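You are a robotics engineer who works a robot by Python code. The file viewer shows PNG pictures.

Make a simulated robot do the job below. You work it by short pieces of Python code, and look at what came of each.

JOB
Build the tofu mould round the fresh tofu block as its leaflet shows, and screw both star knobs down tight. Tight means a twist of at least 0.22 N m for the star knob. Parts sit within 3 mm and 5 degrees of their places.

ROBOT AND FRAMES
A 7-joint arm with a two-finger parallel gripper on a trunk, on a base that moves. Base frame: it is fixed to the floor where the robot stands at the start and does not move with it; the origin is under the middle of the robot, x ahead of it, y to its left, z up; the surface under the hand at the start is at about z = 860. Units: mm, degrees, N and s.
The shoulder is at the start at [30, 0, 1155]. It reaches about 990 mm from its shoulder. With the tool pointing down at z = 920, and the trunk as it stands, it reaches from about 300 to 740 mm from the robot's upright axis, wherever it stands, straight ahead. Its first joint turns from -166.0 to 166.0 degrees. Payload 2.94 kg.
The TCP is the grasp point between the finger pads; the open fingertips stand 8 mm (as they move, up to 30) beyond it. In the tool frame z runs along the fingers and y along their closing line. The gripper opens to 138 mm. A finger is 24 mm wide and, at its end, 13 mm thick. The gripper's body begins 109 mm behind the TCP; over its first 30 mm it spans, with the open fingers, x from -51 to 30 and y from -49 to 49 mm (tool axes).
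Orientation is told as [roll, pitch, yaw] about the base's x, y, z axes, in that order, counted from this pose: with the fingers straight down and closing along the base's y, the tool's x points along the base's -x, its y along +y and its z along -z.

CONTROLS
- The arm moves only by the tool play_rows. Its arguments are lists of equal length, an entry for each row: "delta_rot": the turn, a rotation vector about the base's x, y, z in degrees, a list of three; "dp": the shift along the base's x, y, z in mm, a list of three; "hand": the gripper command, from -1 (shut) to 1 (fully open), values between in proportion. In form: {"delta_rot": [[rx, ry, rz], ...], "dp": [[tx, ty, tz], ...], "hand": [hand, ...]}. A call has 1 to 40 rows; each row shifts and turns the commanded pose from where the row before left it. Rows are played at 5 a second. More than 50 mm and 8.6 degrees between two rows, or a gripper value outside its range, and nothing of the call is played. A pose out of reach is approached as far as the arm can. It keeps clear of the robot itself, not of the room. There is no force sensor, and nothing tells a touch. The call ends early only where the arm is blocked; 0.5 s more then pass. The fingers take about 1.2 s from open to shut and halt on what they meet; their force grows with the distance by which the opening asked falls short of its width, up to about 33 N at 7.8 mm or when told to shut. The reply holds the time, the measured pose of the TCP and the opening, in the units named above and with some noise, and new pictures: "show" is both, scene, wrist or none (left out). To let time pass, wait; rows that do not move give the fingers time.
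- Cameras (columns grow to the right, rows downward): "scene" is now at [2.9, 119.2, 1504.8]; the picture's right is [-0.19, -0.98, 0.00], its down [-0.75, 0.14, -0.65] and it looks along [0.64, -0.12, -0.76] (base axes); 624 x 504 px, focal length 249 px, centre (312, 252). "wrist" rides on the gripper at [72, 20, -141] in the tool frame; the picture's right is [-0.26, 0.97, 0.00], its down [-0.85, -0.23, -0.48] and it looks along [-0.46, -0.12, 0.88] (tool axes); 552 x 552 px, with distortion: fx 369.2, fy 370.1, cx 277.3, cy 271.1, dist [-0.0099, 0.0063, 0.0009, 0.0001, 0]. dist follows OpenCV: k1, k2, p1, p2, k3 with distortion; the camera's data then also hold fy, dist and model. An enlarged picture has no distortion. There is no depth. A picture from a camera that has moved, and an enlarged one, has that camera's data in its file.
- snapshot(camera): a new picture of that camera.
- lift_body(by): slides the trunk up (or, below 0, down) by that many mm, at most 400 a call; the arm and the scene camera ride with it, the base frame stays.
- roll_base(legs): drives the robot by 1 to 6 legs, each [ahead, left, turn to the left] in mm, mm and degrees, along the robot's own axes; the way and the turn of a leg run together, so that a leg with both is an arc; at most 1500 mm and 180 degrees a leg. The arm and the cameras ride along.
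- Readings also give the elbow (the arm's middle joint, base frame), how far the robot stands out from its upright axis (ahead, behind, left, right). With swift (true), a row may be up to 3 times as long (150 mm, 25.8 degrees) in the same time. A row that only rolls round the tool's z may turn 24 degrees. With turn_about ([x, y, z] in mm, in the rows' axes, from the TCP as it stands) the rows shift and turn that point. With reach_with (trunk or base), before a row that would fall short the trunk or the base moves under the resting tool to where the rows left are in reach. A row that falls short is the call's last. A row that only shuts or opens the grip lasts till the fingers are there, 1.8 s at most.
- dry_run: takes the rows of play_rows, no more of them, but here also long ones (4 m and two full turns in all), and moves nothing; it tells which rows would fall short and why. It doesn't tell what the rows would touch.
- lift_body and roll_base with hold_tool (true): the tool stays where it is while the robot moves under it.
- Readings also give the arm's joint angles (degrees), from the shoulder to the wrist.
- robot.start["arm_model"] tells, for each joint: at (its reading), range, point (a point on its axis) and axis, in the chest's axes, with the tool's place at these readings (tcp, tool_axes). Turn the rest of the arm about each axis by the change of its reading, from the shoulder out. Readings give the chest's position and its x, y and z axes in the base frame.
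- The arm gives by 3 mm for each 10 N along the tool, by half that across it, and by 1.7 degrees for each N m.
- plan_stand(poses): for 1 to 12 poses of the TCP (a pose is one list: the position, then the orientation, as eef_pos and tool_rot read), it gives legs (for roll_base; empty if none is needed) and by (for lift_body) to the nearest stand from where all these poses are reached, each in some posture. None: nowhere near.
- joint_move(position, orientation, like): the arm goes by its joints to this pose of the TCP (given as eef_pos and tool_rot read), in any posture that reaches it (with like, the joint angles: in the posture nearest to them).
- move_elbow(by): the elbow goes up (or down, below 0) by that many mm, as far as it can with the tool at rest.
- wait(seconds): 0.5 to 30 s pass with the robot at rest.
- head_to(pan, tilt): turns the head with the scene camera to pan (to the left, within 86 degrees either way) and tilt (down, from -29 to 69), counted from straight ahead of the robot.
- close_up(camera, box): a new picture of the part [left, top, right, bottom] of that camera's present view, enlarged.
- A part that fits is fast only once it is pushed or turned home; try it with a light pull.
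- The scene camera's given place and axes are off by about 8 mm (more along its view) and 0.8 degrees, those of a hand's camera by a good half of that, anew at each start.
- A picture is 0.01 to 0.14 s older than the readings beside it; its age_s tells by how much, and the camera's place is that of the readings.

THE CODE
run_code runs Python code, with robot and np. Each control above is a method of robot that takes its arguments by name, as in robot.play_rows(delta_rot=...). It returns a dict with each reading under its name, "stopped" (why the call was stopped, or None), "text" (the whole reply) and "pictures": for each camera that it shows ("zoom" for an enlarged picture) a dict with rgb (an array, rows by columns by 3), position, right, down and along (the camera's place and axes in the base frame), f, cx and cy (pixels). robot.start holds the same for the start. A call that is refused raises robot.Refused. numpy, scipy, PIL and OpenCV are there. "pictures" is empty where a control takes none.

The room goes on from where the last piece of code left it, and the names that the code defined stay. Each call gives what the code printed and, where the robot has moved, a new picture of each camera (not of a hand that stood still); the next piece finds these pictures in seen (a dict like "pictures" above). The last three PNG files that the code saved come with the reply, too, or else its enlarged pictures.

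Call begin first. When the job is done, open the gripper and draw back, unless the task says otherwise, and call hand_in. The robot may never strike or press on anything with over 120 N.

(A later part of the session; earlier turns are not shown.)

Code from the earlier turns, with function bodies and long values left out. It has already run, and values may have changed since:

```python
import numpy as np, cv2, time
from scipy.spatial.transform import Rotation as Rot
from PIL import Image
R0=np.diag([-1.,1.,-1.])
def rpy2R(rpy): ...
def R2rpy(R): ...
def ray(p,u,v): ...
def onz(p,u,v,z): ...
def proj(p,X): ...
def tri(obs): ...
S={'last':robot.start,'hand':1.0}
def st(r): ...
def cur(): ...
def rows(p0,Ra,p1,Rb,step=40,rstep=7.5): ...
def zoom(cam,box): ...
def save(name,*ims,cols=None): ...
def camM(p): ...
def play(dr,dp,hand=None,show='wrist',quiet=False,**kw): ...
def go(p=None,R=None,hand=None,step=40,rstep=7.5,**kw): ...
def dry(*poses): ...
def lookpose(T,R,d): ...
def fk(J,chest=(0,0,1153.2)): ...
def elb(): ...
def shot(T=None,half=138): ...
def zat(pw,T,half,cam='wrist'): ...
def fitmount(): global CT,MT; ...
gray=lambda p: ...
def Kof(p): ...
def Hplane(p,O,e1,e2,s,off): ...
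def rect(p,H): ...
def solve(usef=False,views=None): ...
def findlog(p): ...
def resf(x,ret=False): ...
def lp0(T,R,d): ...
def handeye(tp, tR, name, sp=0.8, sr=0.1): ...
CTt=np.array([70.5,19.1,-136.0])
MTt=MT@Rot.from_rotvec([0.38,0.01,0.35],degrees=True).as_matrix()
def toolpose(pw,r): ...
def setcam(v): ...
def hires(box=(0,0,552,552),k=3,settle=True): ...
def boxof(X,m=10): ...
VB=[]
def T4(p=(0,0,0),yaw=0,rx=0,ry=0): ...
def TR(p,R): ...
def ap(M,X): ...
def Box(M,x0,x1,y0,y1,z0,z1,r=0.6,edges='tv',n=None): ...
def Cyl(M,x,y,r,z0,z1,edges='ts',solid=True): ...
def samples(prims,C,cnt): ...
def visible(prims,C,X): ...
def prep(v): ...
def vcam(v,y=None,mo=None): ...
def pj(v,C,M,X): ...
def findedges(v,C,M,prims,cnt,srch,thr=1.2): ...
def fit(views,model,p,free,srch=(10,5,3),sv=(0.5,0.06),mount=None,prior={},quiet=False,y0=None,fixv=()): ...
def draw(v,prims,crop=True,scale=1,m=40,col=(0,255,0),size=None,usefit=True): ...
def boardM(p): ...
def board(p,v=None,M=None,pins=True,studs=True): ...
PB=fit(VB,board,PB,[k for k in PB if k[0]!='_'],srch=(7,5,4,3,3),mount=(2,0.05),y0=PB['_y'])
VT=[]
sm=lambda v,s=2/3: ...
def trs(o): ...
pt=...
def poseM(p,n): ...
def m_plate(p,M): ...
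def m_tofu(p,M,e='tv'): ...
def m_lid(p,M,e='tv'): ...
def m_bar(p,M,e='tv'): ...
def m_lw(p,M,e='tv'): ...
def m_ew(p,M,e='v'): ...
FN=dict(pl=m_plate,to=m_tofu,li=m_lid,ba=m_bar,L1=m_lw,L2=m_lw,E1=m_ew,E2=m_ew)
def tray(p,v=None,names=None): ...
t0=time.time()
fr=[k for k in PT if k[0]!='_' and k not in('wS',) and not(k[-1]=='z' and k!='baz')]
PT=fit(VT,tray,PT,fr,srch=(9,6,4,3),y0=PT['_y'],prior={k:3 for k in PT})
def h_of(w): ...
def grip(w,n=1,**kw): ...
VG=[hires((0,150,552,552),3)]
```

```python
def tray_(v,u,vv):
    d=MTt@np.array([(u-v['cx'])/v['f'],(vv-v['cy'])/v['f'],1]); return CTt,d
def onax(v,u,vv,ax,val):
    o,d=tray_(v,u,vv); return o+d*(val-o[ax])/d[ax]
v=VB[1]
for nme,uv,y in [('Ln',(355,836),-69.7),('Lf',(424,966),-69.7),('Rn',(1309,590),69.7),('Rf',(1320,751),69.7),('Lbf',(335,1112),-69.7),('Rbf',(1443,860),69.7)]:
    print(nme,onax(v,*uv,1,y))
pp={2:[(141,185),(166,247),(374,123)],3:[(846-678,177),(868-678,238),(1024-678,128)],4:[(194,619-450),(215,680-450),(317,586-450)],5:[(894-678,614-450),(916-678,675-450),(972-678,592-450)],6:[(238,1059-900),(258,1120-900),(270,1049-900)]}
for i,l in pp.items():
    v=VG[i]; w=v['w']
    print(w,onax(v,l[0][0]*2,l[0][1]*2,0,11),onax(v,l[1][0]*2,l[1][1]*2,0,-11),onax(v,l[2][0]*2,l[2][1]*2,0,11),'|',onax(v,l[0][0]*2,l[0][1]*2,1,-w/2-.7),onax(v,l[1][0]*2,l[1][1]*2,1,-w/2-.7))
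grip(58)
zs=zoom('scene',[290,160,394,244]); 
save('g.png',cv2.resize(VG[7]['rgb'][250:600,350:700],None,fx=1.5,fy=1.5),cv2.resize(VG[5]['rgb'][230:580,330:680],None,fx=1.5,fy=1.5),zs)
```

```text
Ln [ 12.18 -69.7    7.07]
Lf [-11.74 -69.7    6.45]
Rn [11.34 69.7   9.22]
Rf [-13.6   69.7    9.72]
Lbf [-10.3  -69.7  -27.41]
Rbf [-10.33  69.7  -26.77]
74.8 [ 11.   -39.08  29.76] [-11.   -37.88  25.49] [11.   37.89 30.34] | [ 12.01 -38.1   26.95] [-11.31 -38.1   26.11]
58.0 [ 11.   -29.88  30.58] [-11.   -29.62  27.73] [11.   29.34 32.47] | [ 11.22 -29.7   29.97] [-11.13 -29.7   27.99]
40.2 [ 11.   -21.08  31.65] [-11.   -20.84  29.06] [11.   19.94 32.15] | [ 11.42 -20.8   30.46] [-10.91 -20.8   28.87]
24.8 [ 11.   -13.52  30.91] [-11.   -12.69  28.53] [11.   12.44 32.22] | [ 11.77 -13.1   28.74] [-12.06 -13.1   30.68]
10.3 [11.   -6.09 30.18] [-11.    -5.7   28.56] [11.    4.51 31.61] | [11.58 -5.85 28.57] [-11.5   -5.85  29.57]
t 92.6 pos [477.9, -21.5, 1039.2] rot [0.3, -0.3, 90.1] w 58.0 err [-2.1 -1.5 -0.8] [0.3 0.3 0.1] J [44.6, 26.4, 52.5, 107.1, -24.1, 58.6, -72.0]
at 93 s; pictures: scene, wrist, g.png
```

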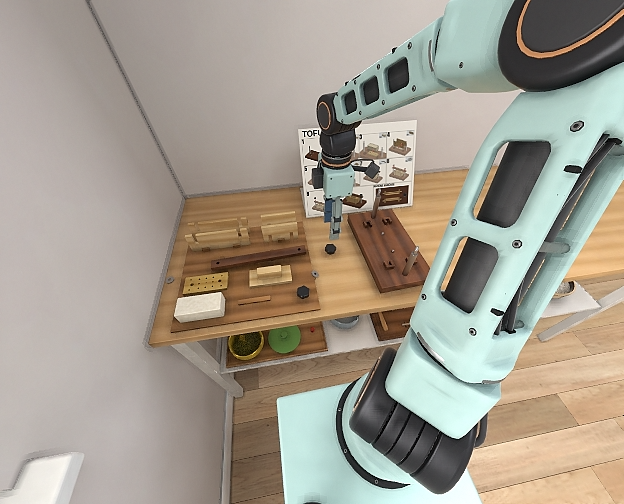

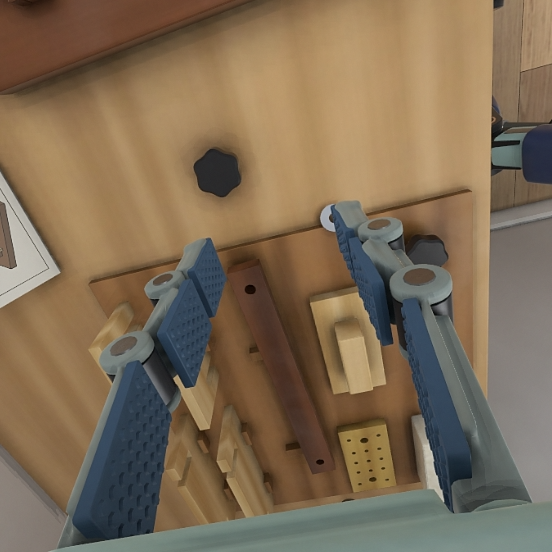

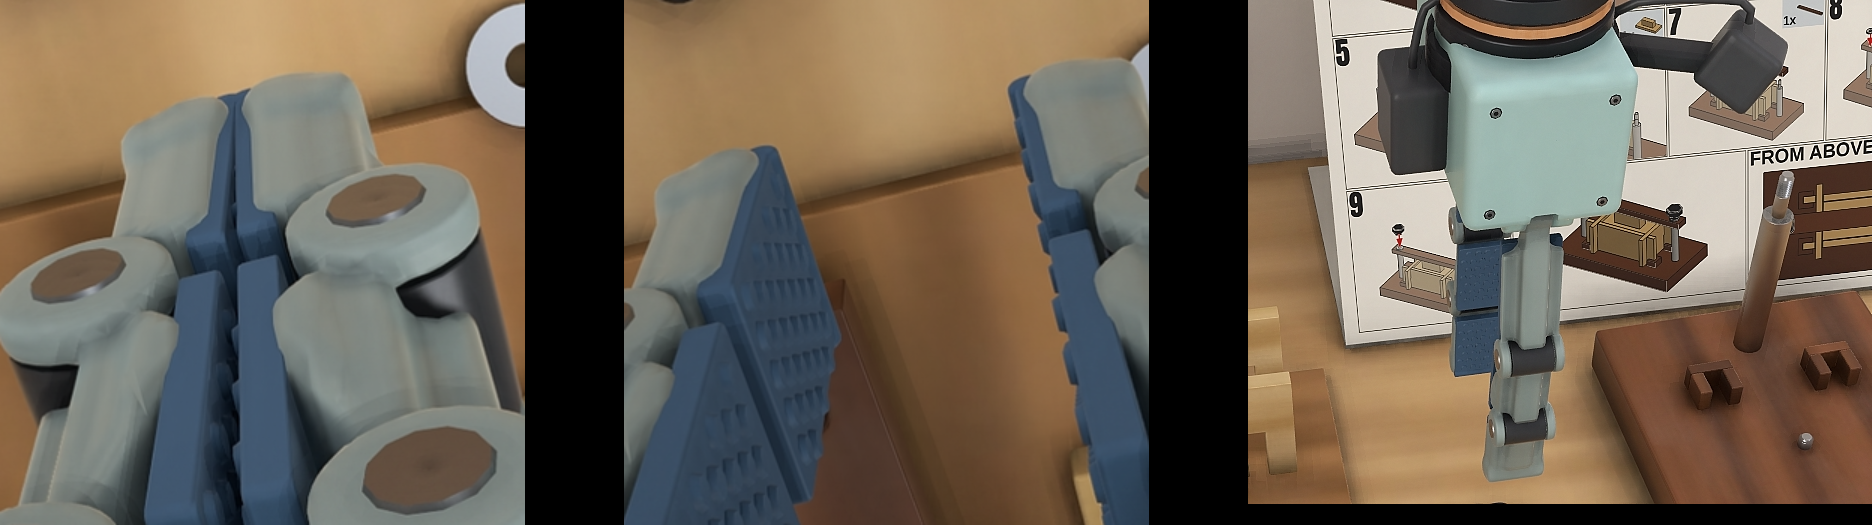

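```python
v=VG[3]
for nme,uv in [('k1L',(773-678,241)),('k1Lout',(744-678,251)),('k2L',(715-678,342)),('k2Lout',(678-678,355)),('k1R',(1097-678,157)),('k1Rout',(1132-678,158)),('k2R',(1158-678,236)),('k2Rout',(1207-678,238))]:
    print(nme,onax(v,uv[0]*2,uv[1]*2,0,13))
def toolfit(v):
    C,M=v['fit']; R=M@MTt.T; return C-R@CTt,R
def rvec(Ra,Rb): return Rot.from_matrix(Ra@Rb.T).as_rotvec(degrees=True)
def locate(v,prims,srch=(12,7,4,3),sv=(1.0,0.1),quiet=False):
    fit([v],lambda p,v:prims,{},[],srch=srch,sv=sv,quiet=quiet)
    p,R=toolfit(v)
    if not quiet: print('vis tool',p,R2rpy(R),' vis-read',p-v['tp'],rvec(R,v['tR']),' vis-cmd',p-v['cmdp'],rvec(R,v['cmdR']))
    return p,R
def nudge(dp=(0,0,0),dr=(0,0,0),step=3,**kw):
    return go(S['cmdp']+np.array(dp,float),Rot.from_rotvec(dr,degrees=True).as_matrix()@S['cmdR'],step=step,rstep=2,**kw)
def correct(p,R,pm,Rm,**kw):
    R=np.array(R,float); R=rpy2R(R) if R.shape==(3,) else R
    return nudge(np.array(p)-pm,rvec(R,Rm),**kw)
Mpl=poseM(PT,'pl'); gp=ap(Mpl,[5,0,0]); gp[2]=899.0; gR=rpy2R([0,0,PT['pla']]); print(gp)
go([480,200,1020],gR,hand=h_of(68),step=30); print(elb())
go(gp+[0,0,90],gR,step=25); print(elb())
go(gp+[0,0,50],gR,step=10)
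v=hires((0,0,552,450),3); pm,Rm=locate(v,tray(PT))
save('f.png',draw(v,tray(PT),size=1000))
```

```text
k1L [ 13.   -43.22  -8.68]
k1Lout [ 13.   -50.97 -10.33]
k2L [ 13.   -43.93 -49.19]
k2Lout [ 13.   -51.37 -50.74]
k1R [13.   42.78 -7.46]
k1Rout [ 13.    49.7  -12.98]
k2R [ 13.    43.81 -48.13]
k2Rout [ 13.    50.82 -52.24]
[460.96 360.17 899.  ]
t 94.7 pos [480.1, 201.2, 1019.0] rot [0.5, 0.3, 88.9] w 67.8 err [ 0.1  1.2 -1. ] [-0.29  0.51 -0.01] J [11.9, 34.5, 49.1, 98.9, -29.3, 60.9, -41.7]
295
t 96.5 pos [462.8, 360.0, 987.9] rot [0.5, 0.3, 88.9] w 67.8 err [ 1.84 -0.17 -1.1 ] [-0.29  0.51 -0.01] J [-12.0, 45.9, 43.7, 83.7, -33.2, 64.4, -27.1]
325
t 97.7 pos [460.5, 358.2, 948.4] rot [0.3, 0.1, 88.9] w 67.8 err [-0.46 -1.97 -0.6 ] [-0.09  0.3  -0.01] J [-12.2, 49.0, 43.0, 85.9, -36.2, 60.1, -24.9]
 | n 673 medres 0.30 inl 0.87
vis tool [459.7  358.96 947.99] [ 0.44  0.06 88.94]  vis-read [ 0.43  0.71 -0.55] [ 0.04  0.09 -0.06]  vis-cmd [-1.26 -1.21 -1.01] [-0.05  0.44  0.03]
at 98 s; pictures: scene, wrist, f.png
```

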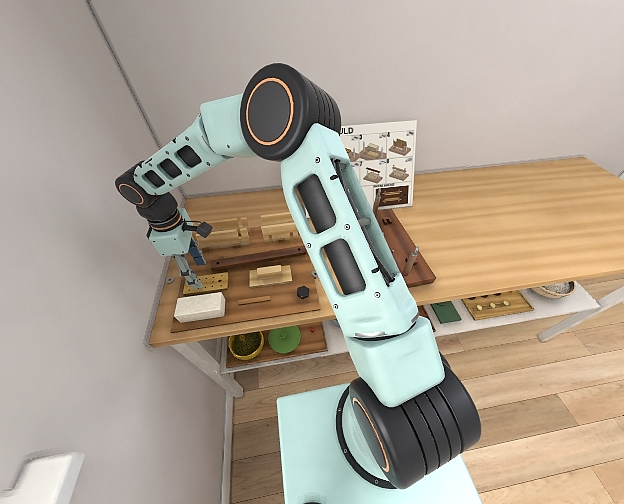

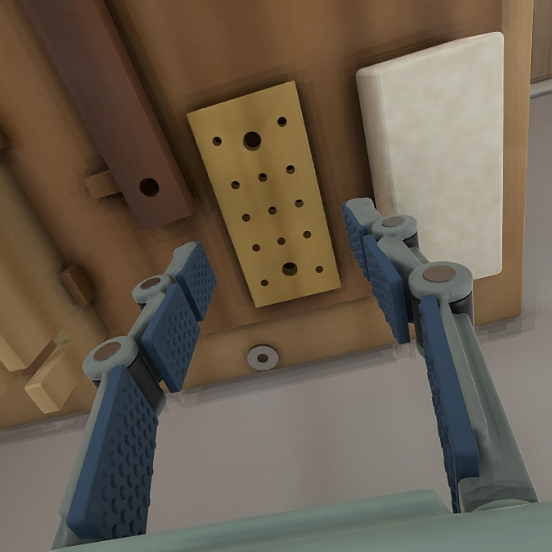

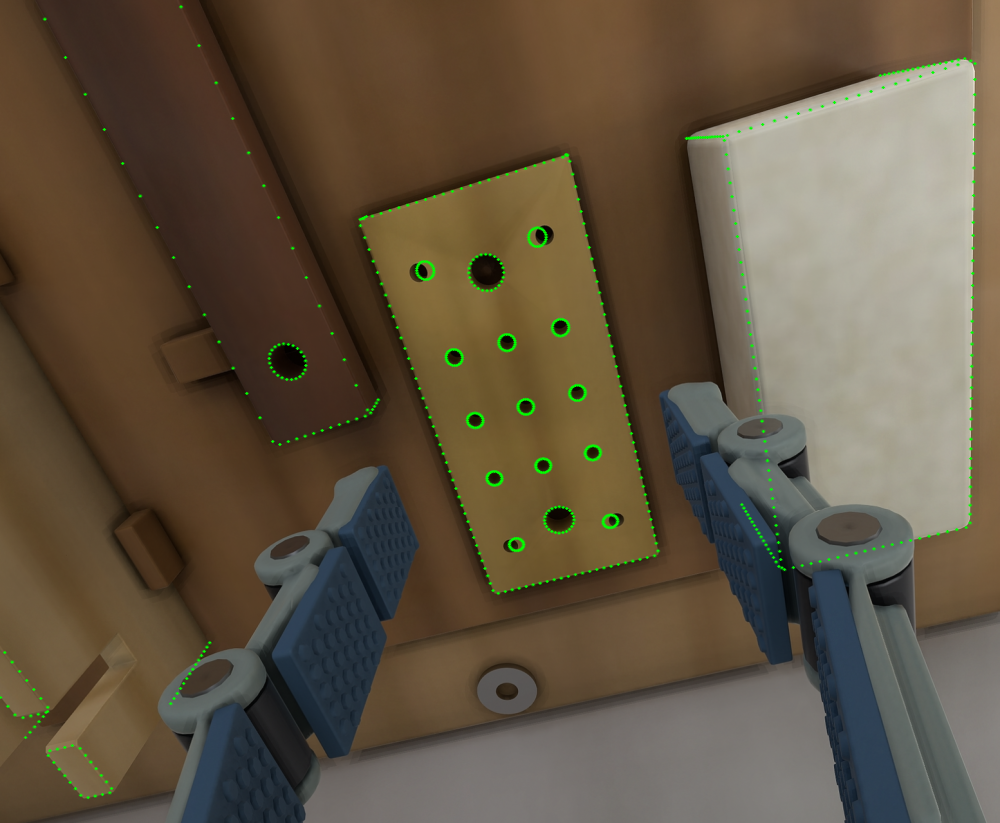

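```python
def fastview(k=2,box=(0,0,552,460)): return hires(box,k)
correct(gp+[0,0,50],gR,pm,Rm,hand=h_of(64.5))
nudge([0,0,-36],step=6)
v=fastview(); pm,Rm=locate(v,tray(PT),srch=(8,5,3,2))
correct(gp+[0,0,14],gR,pm,Rm)
nudge([0,0,-13],step=3)
v=fastview(); pm,Rm=locate(v,tray(PT),srch=(8,5,3,2)); print('target',gp)
```

```text
t 98.9 pos [461.6, 360.5, 948.8] rot [-0.2, -0.3, 89.0] w 64.2 err [-0.62 -0.88 -1.21] [0.24 0.23 0.12] J [-12.2, 48.7, 43.0, 86.3, -36.5, 59.3, -24.7]
t 100.5 pos [461.5, 360.7, 914.4] rot [-0.2, -0.3, 89.0] w 64.2 err [-0.72 -0.68  0.39] [0.24 0.23 0.12] J [-13.4, 51.6, 40.9, 86.9, -38.2, 55.7, -23.5]
 | n 607 medres 0.19 inl 0.92
vis tool [460.91 360.71 913.59] [-0.16 -0.35 88.95]  vis-read [-0.11  0.37  0.15] [ 0.03  0.04 -0.02]  vis-cmd [-1.31 -0.67 -0.43] [0.29 0.27 0.07]
t 101.6 pos [462.3, 359.9, 913.1] rot [-0.1, 0.1, 89.0] w 64.2 err [ 0.03 -0.94 -0.33] [0.19 0.18 0.16] J [-13.8, 51.8, 40.6, 86.5, -38.3, 56.3, -23.5]
t 102.9 pos [462.2, 361.4, 900.2] rot [-0.1, 0.1, 89.1] w 64.2 err [-0.07  0.56 -0.23] [0.19 0.18 0.26] J [-14.2, 52.9, 39.9, 86.5, -38.9, 55.1, -23.1]
 | n 579 medres 0.21 inl 0.94
vis tool [461.53 360.84 900.44] [-0.06  0.13 88.96]  vis-read [-0.24 -0.35  0.37] [ 0.02  0.06 -0.06]  vis-cmd [-0.73  0.    0.02] [0.16 0.22 0.12]
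target [460.96 360.17 899.  ]
at 103 s; pictures: scene, wrist, 488_zoom.png, 489_zoom.png, 490_zoom.png
```

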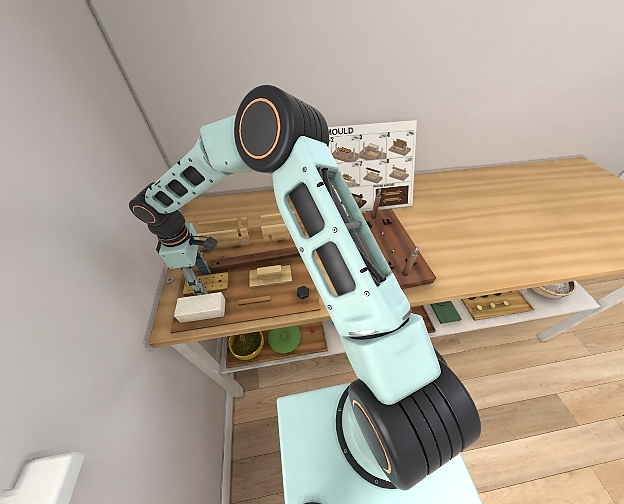

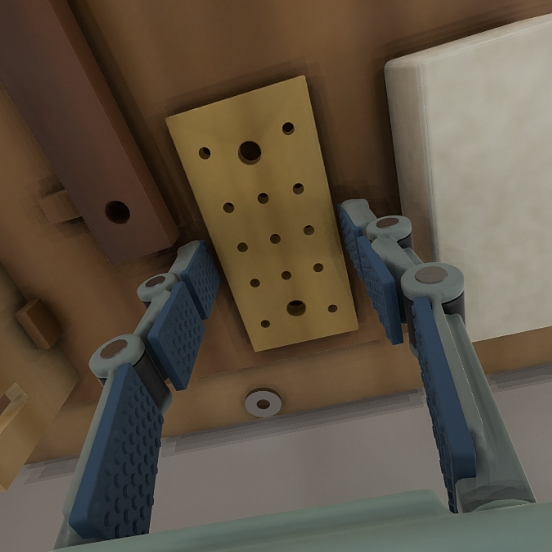

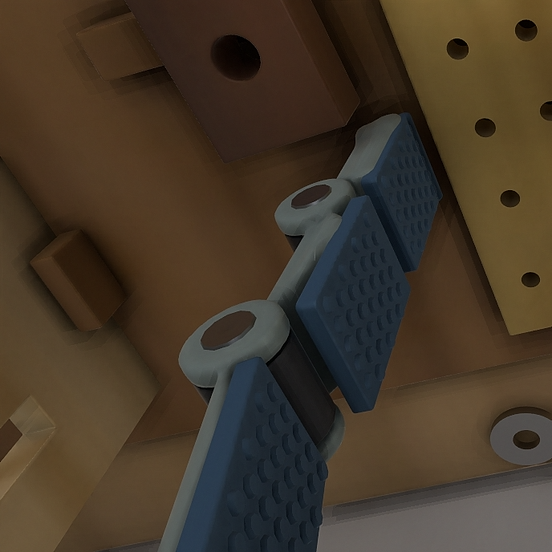

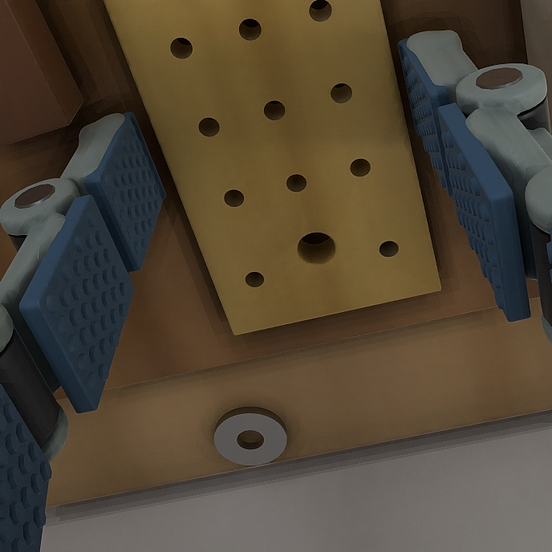

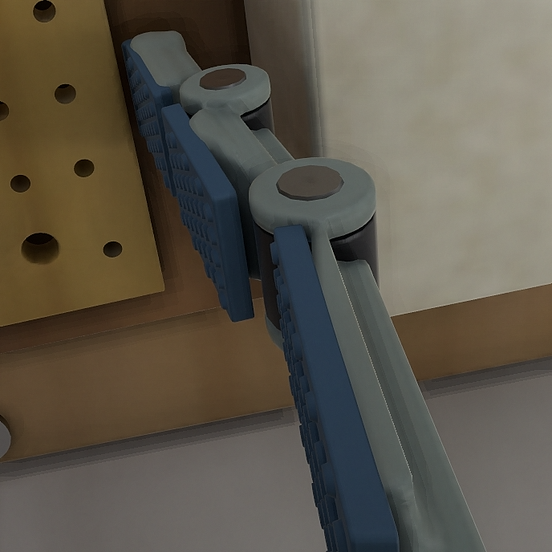

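```python
def tiny(): Image.fromarray(np.zeros((8,8,3),np.uint8)).save('x.png')
nudge([-0.5,-0.3,-1.2])
for w in (56.7,53.5,49):
    grip(w,n=3); r=robot.wait(seconds=0.5); print(w,r['grip_width'])
nudge([0,0,12],step=3)
def inhand(v,fn,M0,free='xyzabc',srch=(10,6,4,3),pr=(3,2),quiet=False,dims=None):
    # pose of a held part in the tool frame; M0 is the first guess
    vv=dict(v); vv.update(position=CTt,right=MTt[:,0],down=MTt[:,1],along=MTt[:,2]); vv.pop('tR'); vv.pop('fit',None)
    mk=lambda p: T4((p['x'],p['y'],p['z']))@TR(np.zeros(3),Rot.from_rotvec([p['a'],p['b'],p['c']],degrees=True).as_matrix())@M0
    q=fit([vv],lambda p,v:fn(mk(p)),dict.fromkeys('xyzabc',0.),list(free),srch=srch,fixv=(0,),prior=dict(zip('xyzabc',[pr[0]]*3+[pr[1]]*3)),quiet=quiet)
    M=mk(q); v['hv']=vv
    if not quiet: print('in hand: pos',M[:3,3],'rot',Rot.from_matrix(M[:3,:3]@R0.T).as_rotvec(degrees=True))
    return M
v=hires((100,0,452,400),3)
M0=np.linalg.inv(TR(gp,gR))@Mpl
Hpl=inhand(v,lambda M:m_plate(PT,M),M0)
save('f.png',draw(v['hv'],m_plate(PT,Hpl),size=700))
```

```text
t 104.0 pos [460.8, 360.6, 899.7] rot [-0.1, 0.1, 89.1] w 64.2 err [-0.97  0.06  0.47] [0.19 0.18 0.26] J [-14.3, 53.0, 39.8, 86.7, -39.0, 54.9, -23.0]
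t 105.2 pos [460.9, 360.6, 899.7] rot [-0.1, 0.1, 89.1] w 58.1 err [-0.87  0.06  0.47] [0.19 0.18 0.26] J [-14.3, 53.0, 39.8, 86.7, -39.0, 54.9, -23.0]
56.7 58.1
t 106.7 pos [460.9, 360.6, 899.7] rot [-0.1, 0.1, 89.1] w 58.1 err [-0.87  0.06  0.47] [0.19 0.18 0.26] J [-14.3, 53.0, 39.8, 86.7, -39.0, 54.9, -23.0]
53.5 58.1
t 108.0 pos [460.9, 360.6, 899.8] rot [-0.1, 0.1, 89.1] w 58.1 err [-0.87  0.06  0.57] [0.19 0.18 0.26] J [-14.3, 53.0, 39.8, 86.7, -39.0, 54.9, -23.0]
49 58.1
t 109.6 pos [462.1, 360.3, 910.8] rot [-0.1, 0.1, 89.1] w 58.1 err [ 0.33 -0.24 -0.43] [0.19 0.18 0.26] J [-13.9, 51.8, 40.4, 86.8, -38.3, 55.8, -23.4]
x=0.80(0.05) y=-0.47(0.08) z=-0.06(0.10) a=-0.13(0.19) b=-0.08(0.09) c=0.06(0.04) | n 412 medres 0.40 inl 0.90
in hand: pos [ 5.75 -0.39 32.44] rot [-0.13 -0.08  0.06]
at 110 s; pictures: scene, wrist, f.png
```

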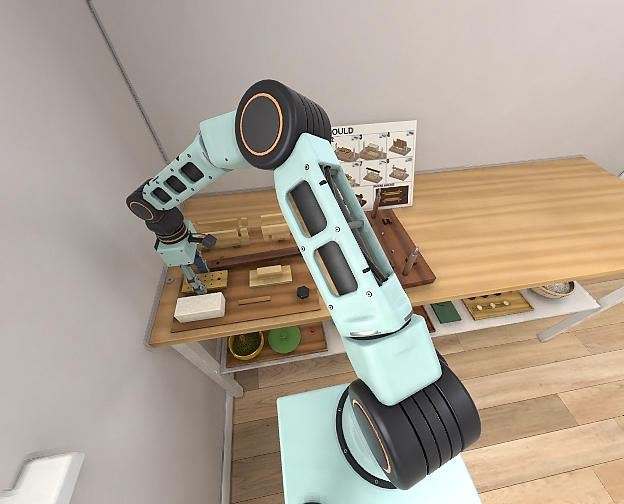

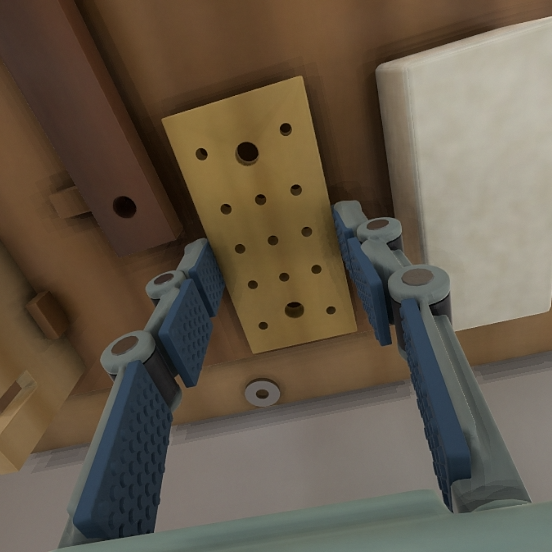

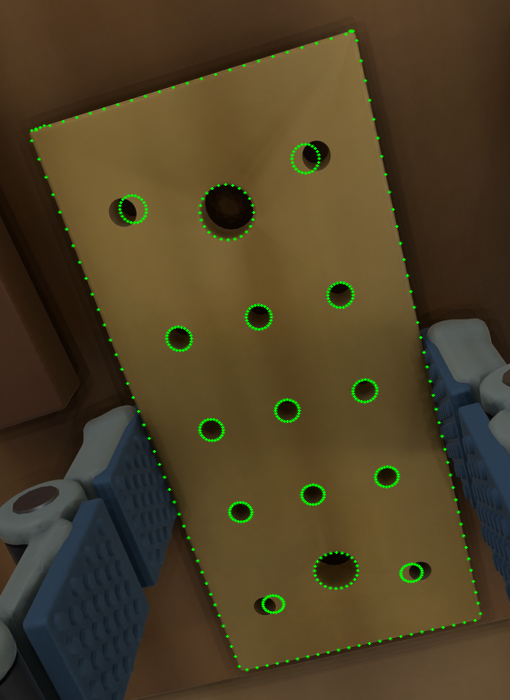

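```python
def m_plate(p,M):
    P=[Box(M,-p['pL'],p['pL'],-p['pW'],p['pW'],p['pH']-10,p['pH'],r=0.3)]
    for s in(-1,1):
        P+=[Cyl(M,s*p['pD'],0,p['pR'],0,p['pH'],'t',False)]
        for t in(-1,1): P+=[Cyl(M,s*p['pA'],t*18,p['pr'],0,p['pH'],'t',False)]
    for s in(-1,0,1):
        for t in(-1,0,1): P+=[Cyl(M,s*p['pC'],t*p['pB'],p['pr'],0,p['pH'],'t',False)]
    return P
FN['pl']=m_plate
def occl(prims): return [dict(q,edges='') for q in prims]
BM=boardM(PB); WORLD=board(PB)
def tool_for(Mt,H): M=Mt@np.linalg.inv(H); return M[:3,3],M[:3,:3]
def partpose(v,fn,H,world=None,Mt=None,quiet=True,srch=(12,7,4,3),refit=True,free='xyzabc'):
    if refit: H=inhand(v,fn,H,quiet=quiet,srch=(6,4,3),pr=(1,0.7),free=free)
    held=fn(TR(v['tp'],v['tR'])@H)
    p,R=locate(v,(WORLD if world is None else world)+occl(held),quiet=quiet,srch=srch)
    Mp=TR(p,R)@H
    if Mt is not None:
        D=np.linalg.inv(Mt)@Mp
        print('part vs place: d',D[:3,3],'rot',Rot.from_matrix(D[:3,:3]).as_rotvec(degrees=True),'| in hand',H[:3,3],Rot.from_matrix(H[:3,:3]@R0.T).as_rotvec(degrees=True),'| vis-read',p-v['tp'],'n',len(v['E'][0]))
    v['Mp']=Mp
    return p,R,H
def show(v,fn,world=None,name='f.png',size=900,crop=True):
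    save(name,draw(v,(WORLD if world is None else world)+fn(v['Mp']),size=size,crop=crop))
up=lambda M,h: T4((0,0,h))@M
Mt=BM@T4((0,0,10-PT['pH']))
nudge([0,0,40],step=8)
go(S['cmdp']+[0,-40,90],step=25)
go([490,50,1065],[0,0,45],step=30); print(elb())
p,R=tool_for(up(Mt,140),Hpl); go(p,R,step=30); print(elb())
p,R=tool_for(up(Mt,20),Hpl); go(p,R,step=15)
fnp=lambda M:m_plate(PT,M)
v=hires((0,0,552,460),3); pm,Rm,Hpl=partpose(v,fnp,Hpl,Mt=Mt); show(v,fnp)
```

```text
t 111.5 pos [461.5, 359.4, 951.0] rot [-0.1, 0.1, 89.1] w 58.1 err [-0.27 -1.14 -0.23] [0.19 0.18 0.26] J [-12.8, 48.3, 42.1, 86.1, -35.7, 59.7, -25.1]
t 112.8 pos [459.7, 320.0, 1040.2] rot [-0.1, 0.1, 89.1] w 58.1 err [-2.07 -0.54 -1.03] [0.19 0.18 0.26] J [-4.8, 38.9, 47.9, 87.6, -30.5, 67.3, -30.5]
t 115.3 pos [486.9, 49.3, 1065.6] rot [0.1, 0.1, 45.0] w 58.1 err [-3.1 -0.7  0.6] [-0.    0.14 -0.  ] J [26.1, 21.9, 40.0, 102.8, -15.8, 61.2, -25.4]
251
t 117.8 pos [505.7, -223.3, 1062.8] rot [0.0, -0.4, 1.8] w 58.1 err [ 0.74 -1.57  0.04] [ 0.14 -0.47 -0.06] J [42.6, 29.0, 24.0, 89.1, -12.4, 64.4, -17.7]
313
t 119.7 pos [504.1, -221.9, 941.6] rot [0.1, -0.1, 1.8] w 58.1 err [-0.86 -0.17 -1.16] [ 0.23 -0.17 -0.06] J [41.0, 38.2, 21.6, 95.9, -17.4, 49.0, -14.0]
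part vs place: d [-0.88 -1.45 19.29] rot [ 0.14 -0.34 -0.05] | in hand [ 5.74 -0.41 32.43] [-0.09 -0.07  0.07] | vis-read [ 0.94 -0.55  0.47] n 298
at 120 s; pictures: scene, wrist, f.png
```

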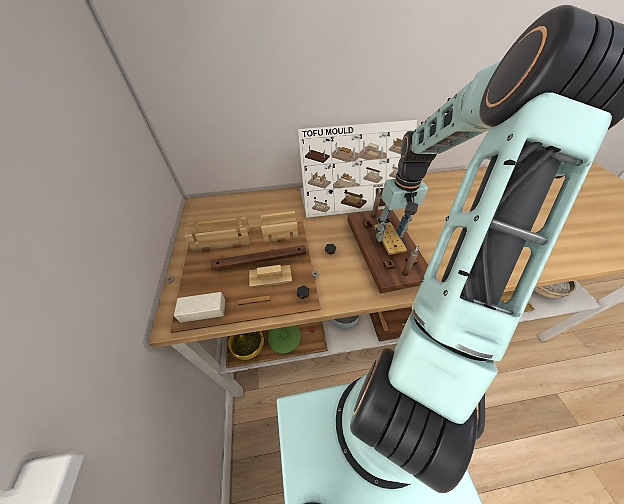

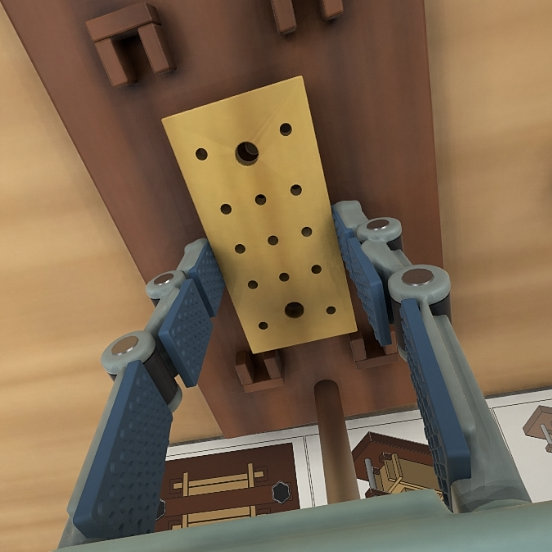

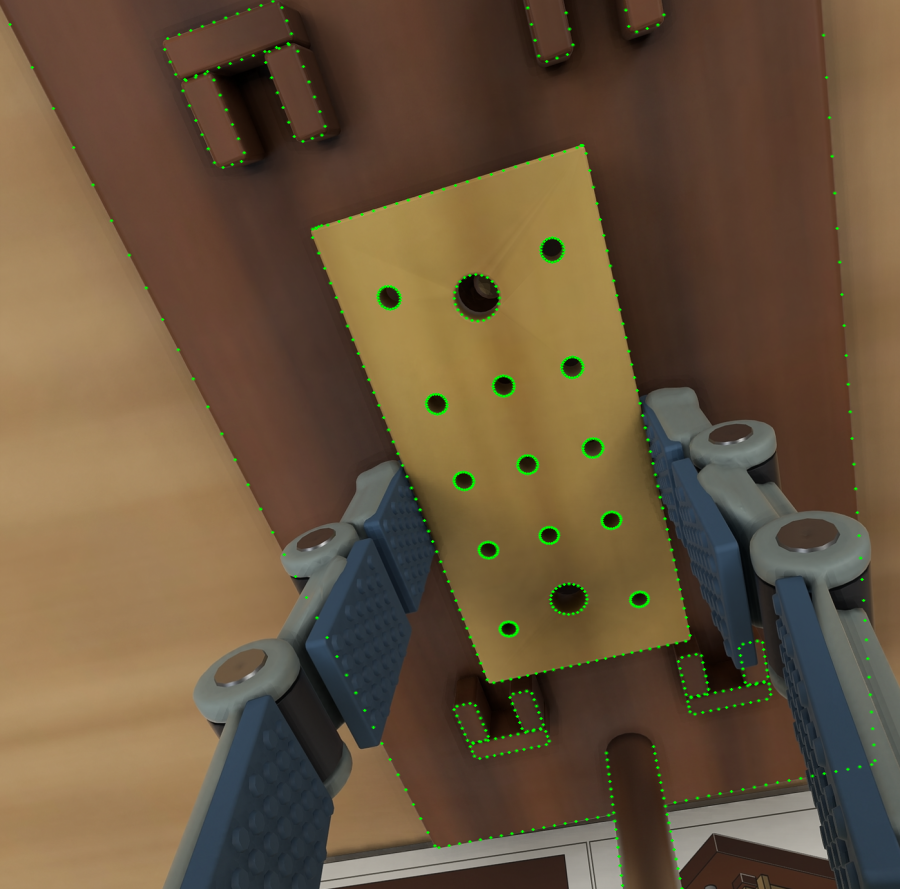

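```python
def servo(fn,H,Mt,h,world=None,tol=0.3,rtol=0.15,n=4,first=None,gain=0.85,k=3,box=(0,0,552,460),free='xyzabc',refit=True):
    # first: last measured (pm,Rm)
    v=None
    for i in range(n):
        if first is not None:
            pm,Rm=first; p,R=tool_for(up(Mt,h),H); d=p-pm; g=1 if i==0 else gain
            nudge(d*[g,g,1],rvec(R,Rm)*g,step=3,quiet=True)
        v=hires(box,k); pm,Rm,H=partpose(v,fn,H,world,Mt,free=free,refit=refit); first=(pm,Rm)
        D=np.linalg.inv(up(Mt,h))@v['Mp']
        if np.abs(D[:2,3]).max()<tol and abs(D[2,3])<1.0 and np.abs(Rot.from_matrix(D[:3,:3]).as_rotvec(degrees=True)).max()<rtol: break
    return v,pm,Rm,H
v,pm,Rm,Hpl=servo(fnp,Hpl,Mt,10,first=(pm,Rm))
v,pm,Rm,Hpl=servo(fnp,Hpl,Mt,4,first=(pm,Rm),n=1)
show(v,fnp,size=700)
```

```text
part vs place: d [ 0.54  0.22 10.75] rot [ 0.23  0.21 -0.06] | in hand [ 5.75 -0.41 32.42] [-0.1  -0.06  0.06] | vis-read [ 0.16 -1.12  0.56] n 290
part vs place: d [ 0.53 -0.07 10.7 ] rot [-0.28  0.31 -0.05] | in hand [ 5.75 -0.41 32.43] [-0.09 -0.06  0.06] | vis-read [ 0.77 -0.59  0.28] n 294
part vs place: d [ 0.34 -0.5   9.56] rot [ 0.11 -0.27 -0.06] | in hand [ 5.74 -0.41 32.43] [-0.09 -0.05  0.06] | vis-read [-0.77 -0.08  0.21] n 294
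part vs place: d [-0.39  0.7  10.44] rot [ 0.11 -0.26 -0.06] | in hand [ 5.75 -0.41 32.42] [-0.1  -0.05  0.06] | vis-read [-0.37 -0.68 -0.07] n 292
part vs place: d [-0.67 -0.16  3.13] rot [-0.26  0.34 -0.06] | in hand [ 5.74 -0.41 32.44] [-0.1  -0.06  0.06] | vis-read [-0.03 -1.34  1.1 ] n 290
at 126 s; pictures: scene, wrist, f.png
```

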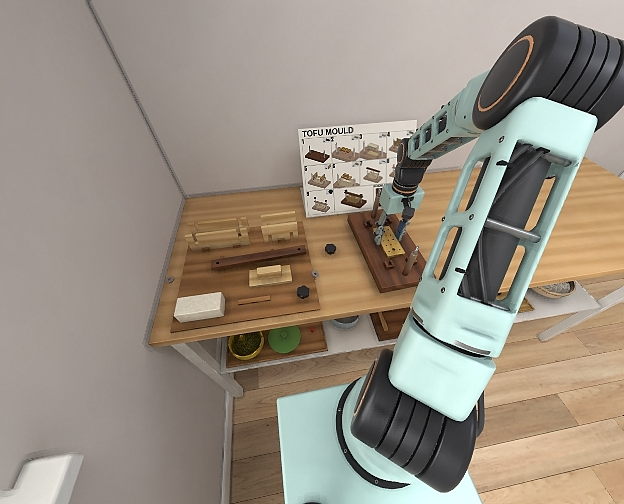

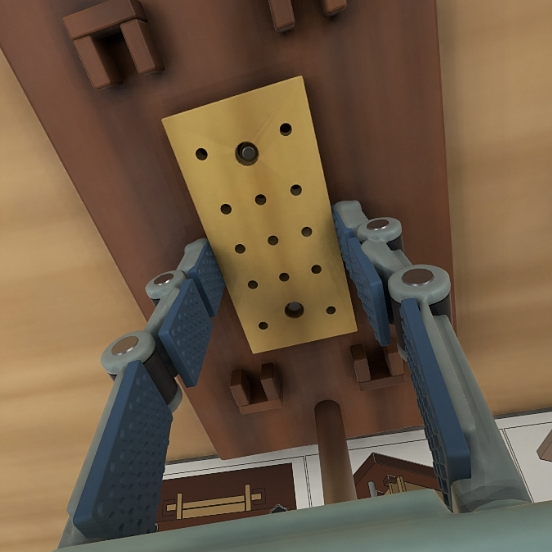

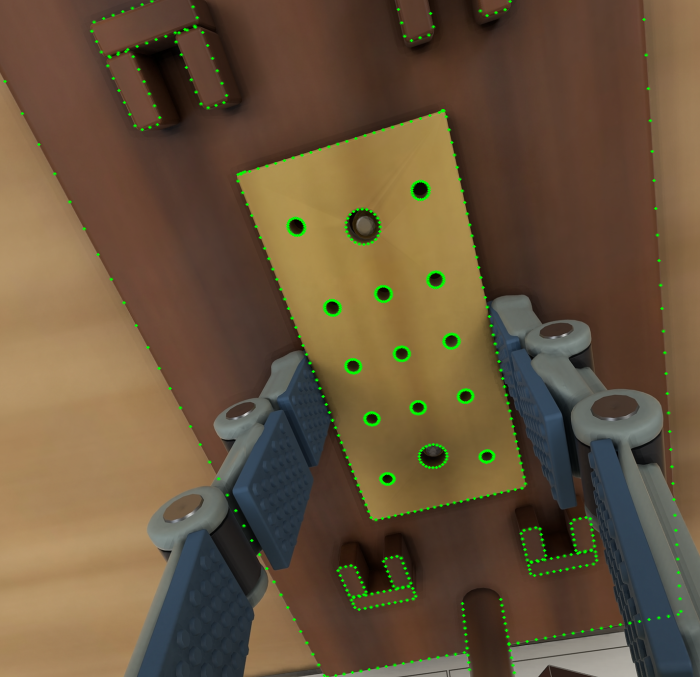

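```python
nudge([0.3,0,-3.6],step=1)
v=hires((0,0,552,460),3); pm,Rm,Hpl=partpose(v,fnp,Hpl,Mt=Mt)
nudge([0,0,-0.8],step=1)
v=hires((0,0,552,460),3); pm,Rm,Hpl=partpose(v,fnp,Hpl,Mt=Mt)
tiny()
```

```text
t 127.4 pos [504.8, -223.1, 923.4] rot [-0.2, 0.2, 1.8] w 58.1 err [-0.71 -2.62  1.01] [ 0.23 -0.26 -0.3 ] J [39.7, 40.2, 20.5, 95.8, -18.3, 47.5, -13.0]
part vs place: d [ 0.37 -0.49  0.85] rot [-0.11  0.19 -0.02] | in hand [ 5.73 -0.42 32.46] [-0.09 -0.08  0.06] | vis-read [0.61 0.5  0.07] n 287
t 128.3 pos [504.8, -223.1, 923.4] rot [-0.1, 0.2, 1.7] w 58.1 err [-0.71 -2.62  1.81] [ 0.33 -0.25 -0.4 ] J [39.8, 40.2, 20.5, 95.7, -18.3, 47.5, -13.0]
part vs place: d [ 0.37 -0.48  0.81] rot [-0.02  0.19 -0.02] | in hand [ 5.73 -0.42 32.46] [-0.09 -0.08  0.07] | vis-read [0.37 0.8  0.4 ] n 287
at 129 s; pictures: scene, wrist, x.png
```

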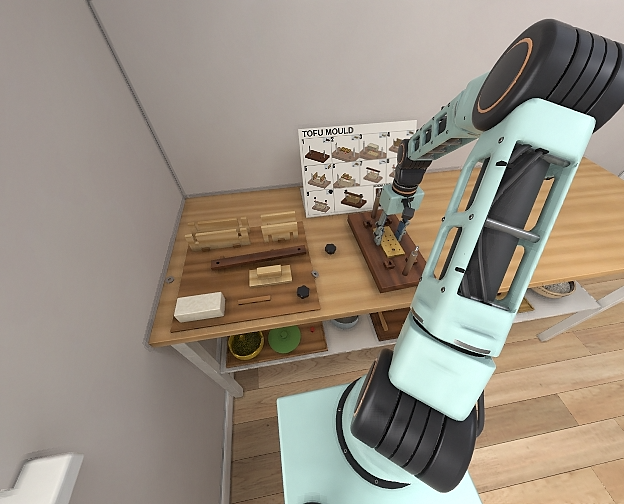

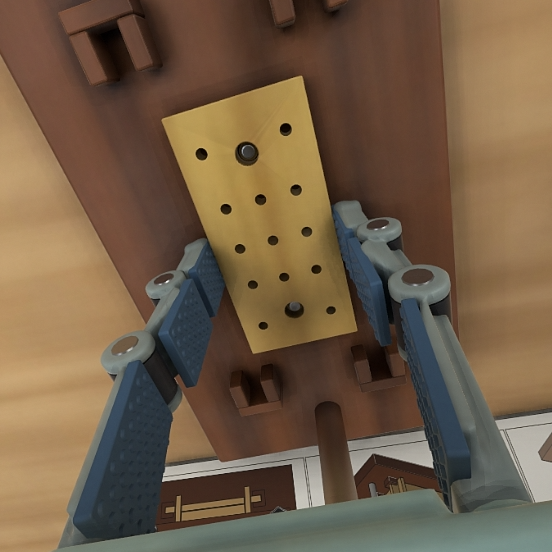

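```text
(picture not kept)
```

```python
grip(68,n=2)
nudge([0,0,60],step=10)
v1=hires((0,0,552,460),3)
go(S['cmdp']+[-30,0,80],step=20)
v2=hires((0,0,552,460),3)
def placed(views,fn,Mt,world=None,free='xyzabc',srch=(10,6,4,3),quiet=False):
    W_=WORLD if world is None else world
    mk=lambda p: Mt@T4((p['x'],p['y'],p['z']))@TR(np.zeros(3),Rot.from_rotvec([p['a'],p['b'],p['c']],degrees=True).as_matrix())
    q=fit(views,lambda p,v:W_+fn(mk(p)),dict.fromkeys('xyzabc',0.),list(free),srch=srch,sv=(1,0.1),prior=dict(zip('xyzabc',[3]*3+[2]*3)),quiet=quiet)
    for v in views: v['Mp']=mk(q)
    return mk(q)
MPL=placed([v1,v2],fnp,Mt); show(v2,fnp,size=700)
```

```text
t 129.6 pos [505.2, -221.2, 921.3] rot [-0.1, 0.2, 2.3] w 68.0 err [-0.31 -0.72 -0.29] [ 0.33 -0.25  0.2 ] J [39.9, 40.4, 20.6, 95.8, -18.4, 47.3, -13.5]
t 131.3 pos [506.5, -222.6, 981.0] rot [-0.2, 0.2, 2.3] w 68.0 err [ 0.99 -2.12 -0.59] [ 0.23 -0.25  0.2 ] J [40.9, 35.0, 22.1, 93.7, -15.7, 54.5, -15.5]
t 133.1 pos [474.5, -220.8, 1062.2] rot [-0.2, 0.1, 2.3] w 68.0 err [-1.01 -0.32  0.61] [ 0.24 -0.35  0.2 ] J [45.8, 25.1, 25.5, 95.3, -12.2, 62.4, -19.0]
x=0.27(0.06) y=-0.47(0.05) z=0.88(0.15) a=0.00(0.20) b=0.22(0.11) c=0.05(0.03) | n 1890 medres 0.17 inl 0.95
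at 134 s; pictures: scene, wrist, f.png
```

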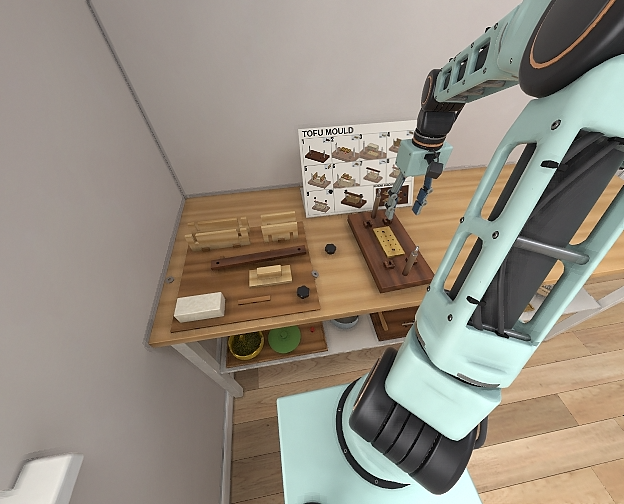

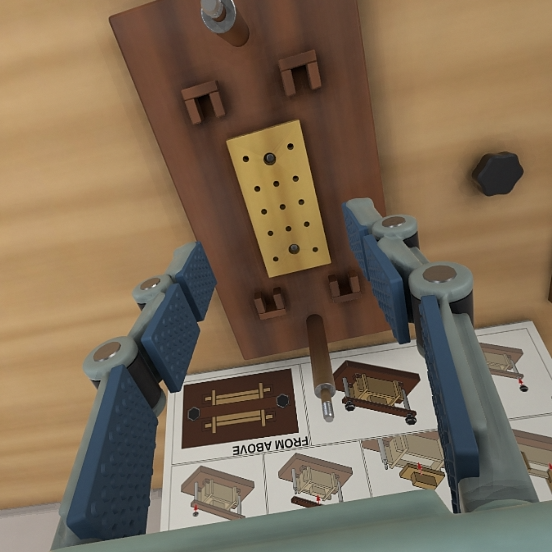

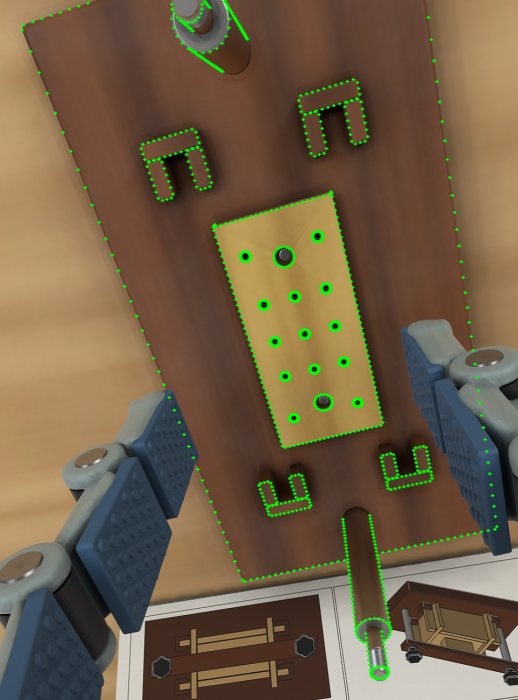

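```python
BZ=0.85
WORLD=board(PB,pins=False)+m_plate(PT,MPL)
left=['to','li','ba','L1','L2','E1','E2']
Mto=poseM(PT,'to'); gp=ap(Mto,[0,0,0]); gp[2]=903.0; gR=rpy2R([0,0,PT['toa']]); print(gp)
go([500,50,1060],[0,0,45],step=30,hand=h_of(72)); print(elb())
go([440,300,1020],gR,step=30); print(elb())
go(gp+[0,0,90],gR,step=20); print(elb())
go(gp+[0,0,50],gR,step=10)
v=hires((0,0,552,460),3); pm,Rm=locate(v,tray(PT,names=left))
correct(gp+[0,0,50],gR,pm,Rm,quiet=True)
nudge([0,0,-30],step=6)
v=hires((0,0,552,460),3); pm,Rm=locate(v,tray(PT,names=left)); print('off',pm-gp)
save('f.png',draw(v,tray(PT,names=left),size=800))
```

```text
[373.83 356.86 903.  ]
t 136.1 pos [498.6, 51.3, 1057.8] rot [0.0, -0.2, 45.0] w 72.1 err [-1.4  1.3 -2.2] [ 0.14 -0.14 -0.  ] J [25.8, 24.1, 40.3, 101.5, -17.4, 60.6, -24.4]
259
t 138.3 pos [439.1, 298.0, 1018.9] rot [0.1, 0.0, 89.0] w 72.1 err [-0.9 -2.  -1.1] [0.   0.1  0.07] J [-1.3, 36.2, 48.4, 96.3, -30.0, 61.4, -29.9]
285
t 139.7 pos [373.7, 356.7, 993.7] rot [0.0, -0.1, 89.0] w 72.1 err [-0.13 -0.16  0.7 ] [ 0.1  -0.    0.07] J [-11.1, 36.5, 47.2, 100.5, -31.2, 56.9, -18.7]
268
t 141.0 pos [373.2, 356.5, 953.1] rot [0.0, -0.4, 88.8] w 72.1 err [-0.63 -0.36  0.1 ] [ 0.4  -0.01 -0.13] J [-12.3, 40.2, 45.5, 102.2, -35.0, 52.7, -15.9]
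 | n 219 medres 0.18 inl 0.95
vis tool [372.42 355.66 952.69] [ 0.13 -0.31 88.95]  vis-read [ 0.01 -0.02  0.21] [0.01 0.02 0.02]  vis-cmd [-1.42 -1.19 -0.31] [0.31 0.12 0.02]
t 143.3 pos [374.8, 355.8, 923.7] rot [0.2, 0.2, 89.0] w 72.1 err [-0.45 -2.25  0.39] [0.11 0.33 0.09] J [-14.3, 43.1, 42.9, 102.3, -37.2, 50.1, -14.3]
 | n 171 medres 0.25 inl 0.95
vis tool [373.41 356.49 923.45] [ 0.25  0.15 88.95]  vis-read [-0.43 -0.02 -0.62] [0.01 0.06 0.02]  vis-cmd [-1.84 -1.56  0.14] [0.16 0.38 0.04]
off [-0.42 -0.36 20.45]
at 144 s; pictures: scene, wrist, f.png
```

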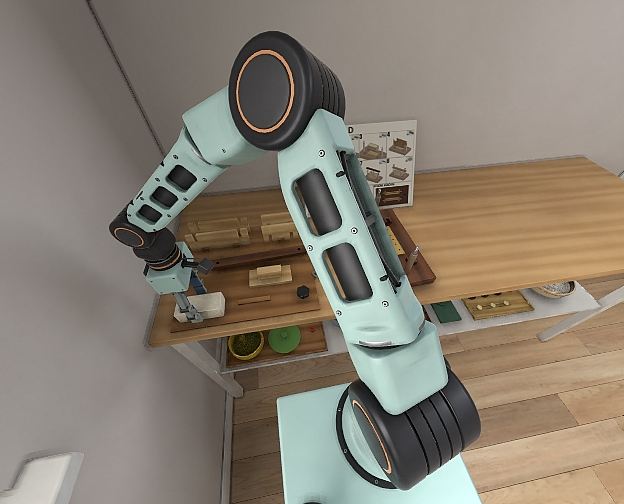

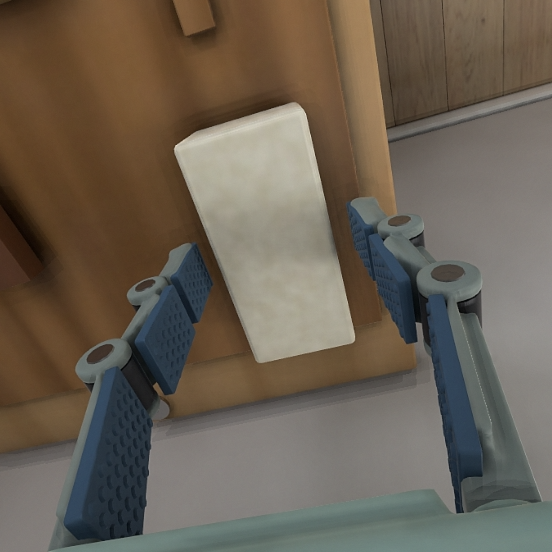

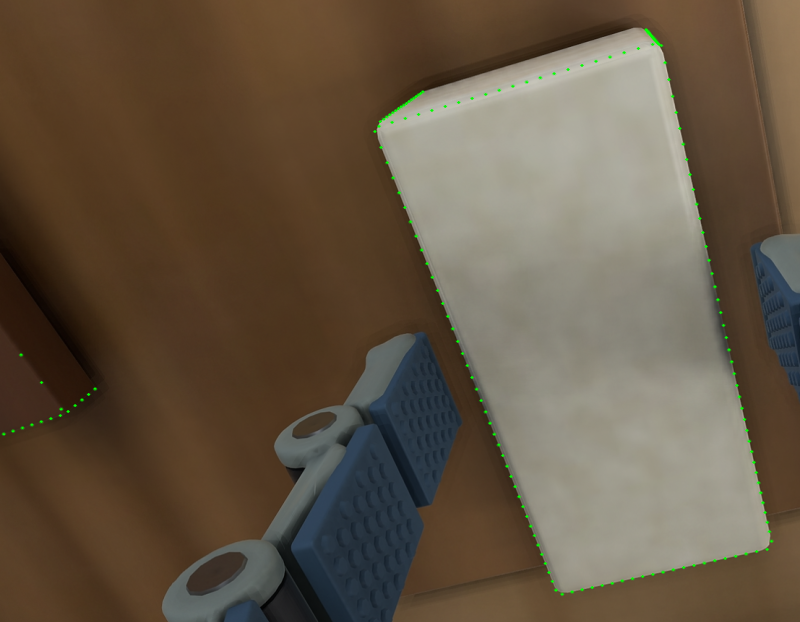

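```python
nudge([0,0.3,-20],step=4)
v=hires((0,0,552,460),3); pm,Rm=locate(v,tray(PT,names=left)); print('off',pm-gp)
grip(61,n=2); grip(56.5,n=2); grip(52.9,n=4)
fnt=lambda M:m_tofu(PT,M,e='t')
v=hires((100,0,452,400),3); Hto=inhand(v,fnt,np.linalg.inv(TR(pm,Rm))@Mto,pr=(1,0.5)); print(v['w'])
nudge([0,0,6],step=1)
v=hires((100,0,452,400),3); Hto2=inhand(v,fnt,Hto,pr=(1,0.5)); print(v['w'])
robot.wait(seconds=1.5)
v=hires((100,0,452,400),3); Hto3=inhand(v,fnt,Hto2,pr=(1,0.5)); print(v['w'])
save('f.png',draw(v['hv'],fnt(Hto3),size=600,m=120),zoom('scene',[150,255,254,339]))
```

```text
t 145.3 pos [374.5, 358.1, 902.4] rot [0.2, 0.2, 89.0] w 72.1 err [-0.75 -0.25 -0.91] [0.11 0.33 0.09] J [-15.7, 45.0, 41.2, 102.4, -38.7, 48.0, -13.2]
 | n 152 medres 0.33 inl 0.97
vis tool [372.91 357.45 902.88] [ 0.23  0.12 88.97]  vis-read [-0.31 -0.14  0.09] [0.03 0.07 0.02]  vis-cmd [-2.34 -0.89 -0.43] [0.2  0.35 0.06]
off [-0.92  0.6  -0.12]
t 146.6 pos [374.5, 357.9, 902.7] rot [0.2, 0.2, 89.0] w 61.3 err [-0.75 -0.45 -0.61] [0.11 0.33 0.09] J [-15.6, 45.0, 41.2, 102.4, -38.7, 48.0, -13.2]
t 147.4 pos [374.5, 357.9, 902.7] rot [0.2, 0.2, 89.0] w 55.9 err [-0.75 -0.45 -0.61] [0.11 0.33 0.09] J [-15.7, 45.0, 41.2, 102.4, -38.7, 48.0, -13.2]
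t 148.6 pos [374.7, 357.9, 902.8] rot [0.2, 0.2, 89.0] w 53.8 err [-0.55 -0.45 -0.51] [0.11 0.33 0.09] J [-15.6, 45.0, 41.2, 102.4, -38.7, 48.0, -13.2]
x=0.14(0.11) y=0.64(0.03) z=-0.00(0.13) a=0.06(0.25) b=0.01(0.13) c=-0.01(0.05) | n 101 medres 0.17 inl 0.90
in hand: pos [ 0.66 -0.48 36.37] rot [ 0.28 -0.1   0.03]
53.8
t 150.8 pos [374.4, 357.6, 910.3] rot [0.2, 0.2, 89.0] w 53.8 err [-0.85 -0.75  0.99] [0.11 0.33 0.09] J [-15.3, 44.3, 41.6, 102.4, -38.2, 48.7, -13.6]
x=0.00(0.11) y=0.00(0.03) z=0.01(0.13) a=0.02(0.25) b=-0.01(0.13) c=-0.00(0.05) | n 101 medres 0.17 inl 0.91
in hand: pos [ 0.66 -0.49 36.38] rot [ 0.3  -0.11  0.03]
53.8
x=0.03(0.12) y=0.00(0.03) z=-0.01(0.13) a=-0.01(0.25) b=-0.02(0.13) c=-0.00(0.05) | n 101 medres 0.15 inl 0.88
in hand: pos [ 0.67 -0.48 36.37] rot [ 0.29 -0.13  0.03]
53.8
at 153 s; pictures: scene, wrist, f.png
```

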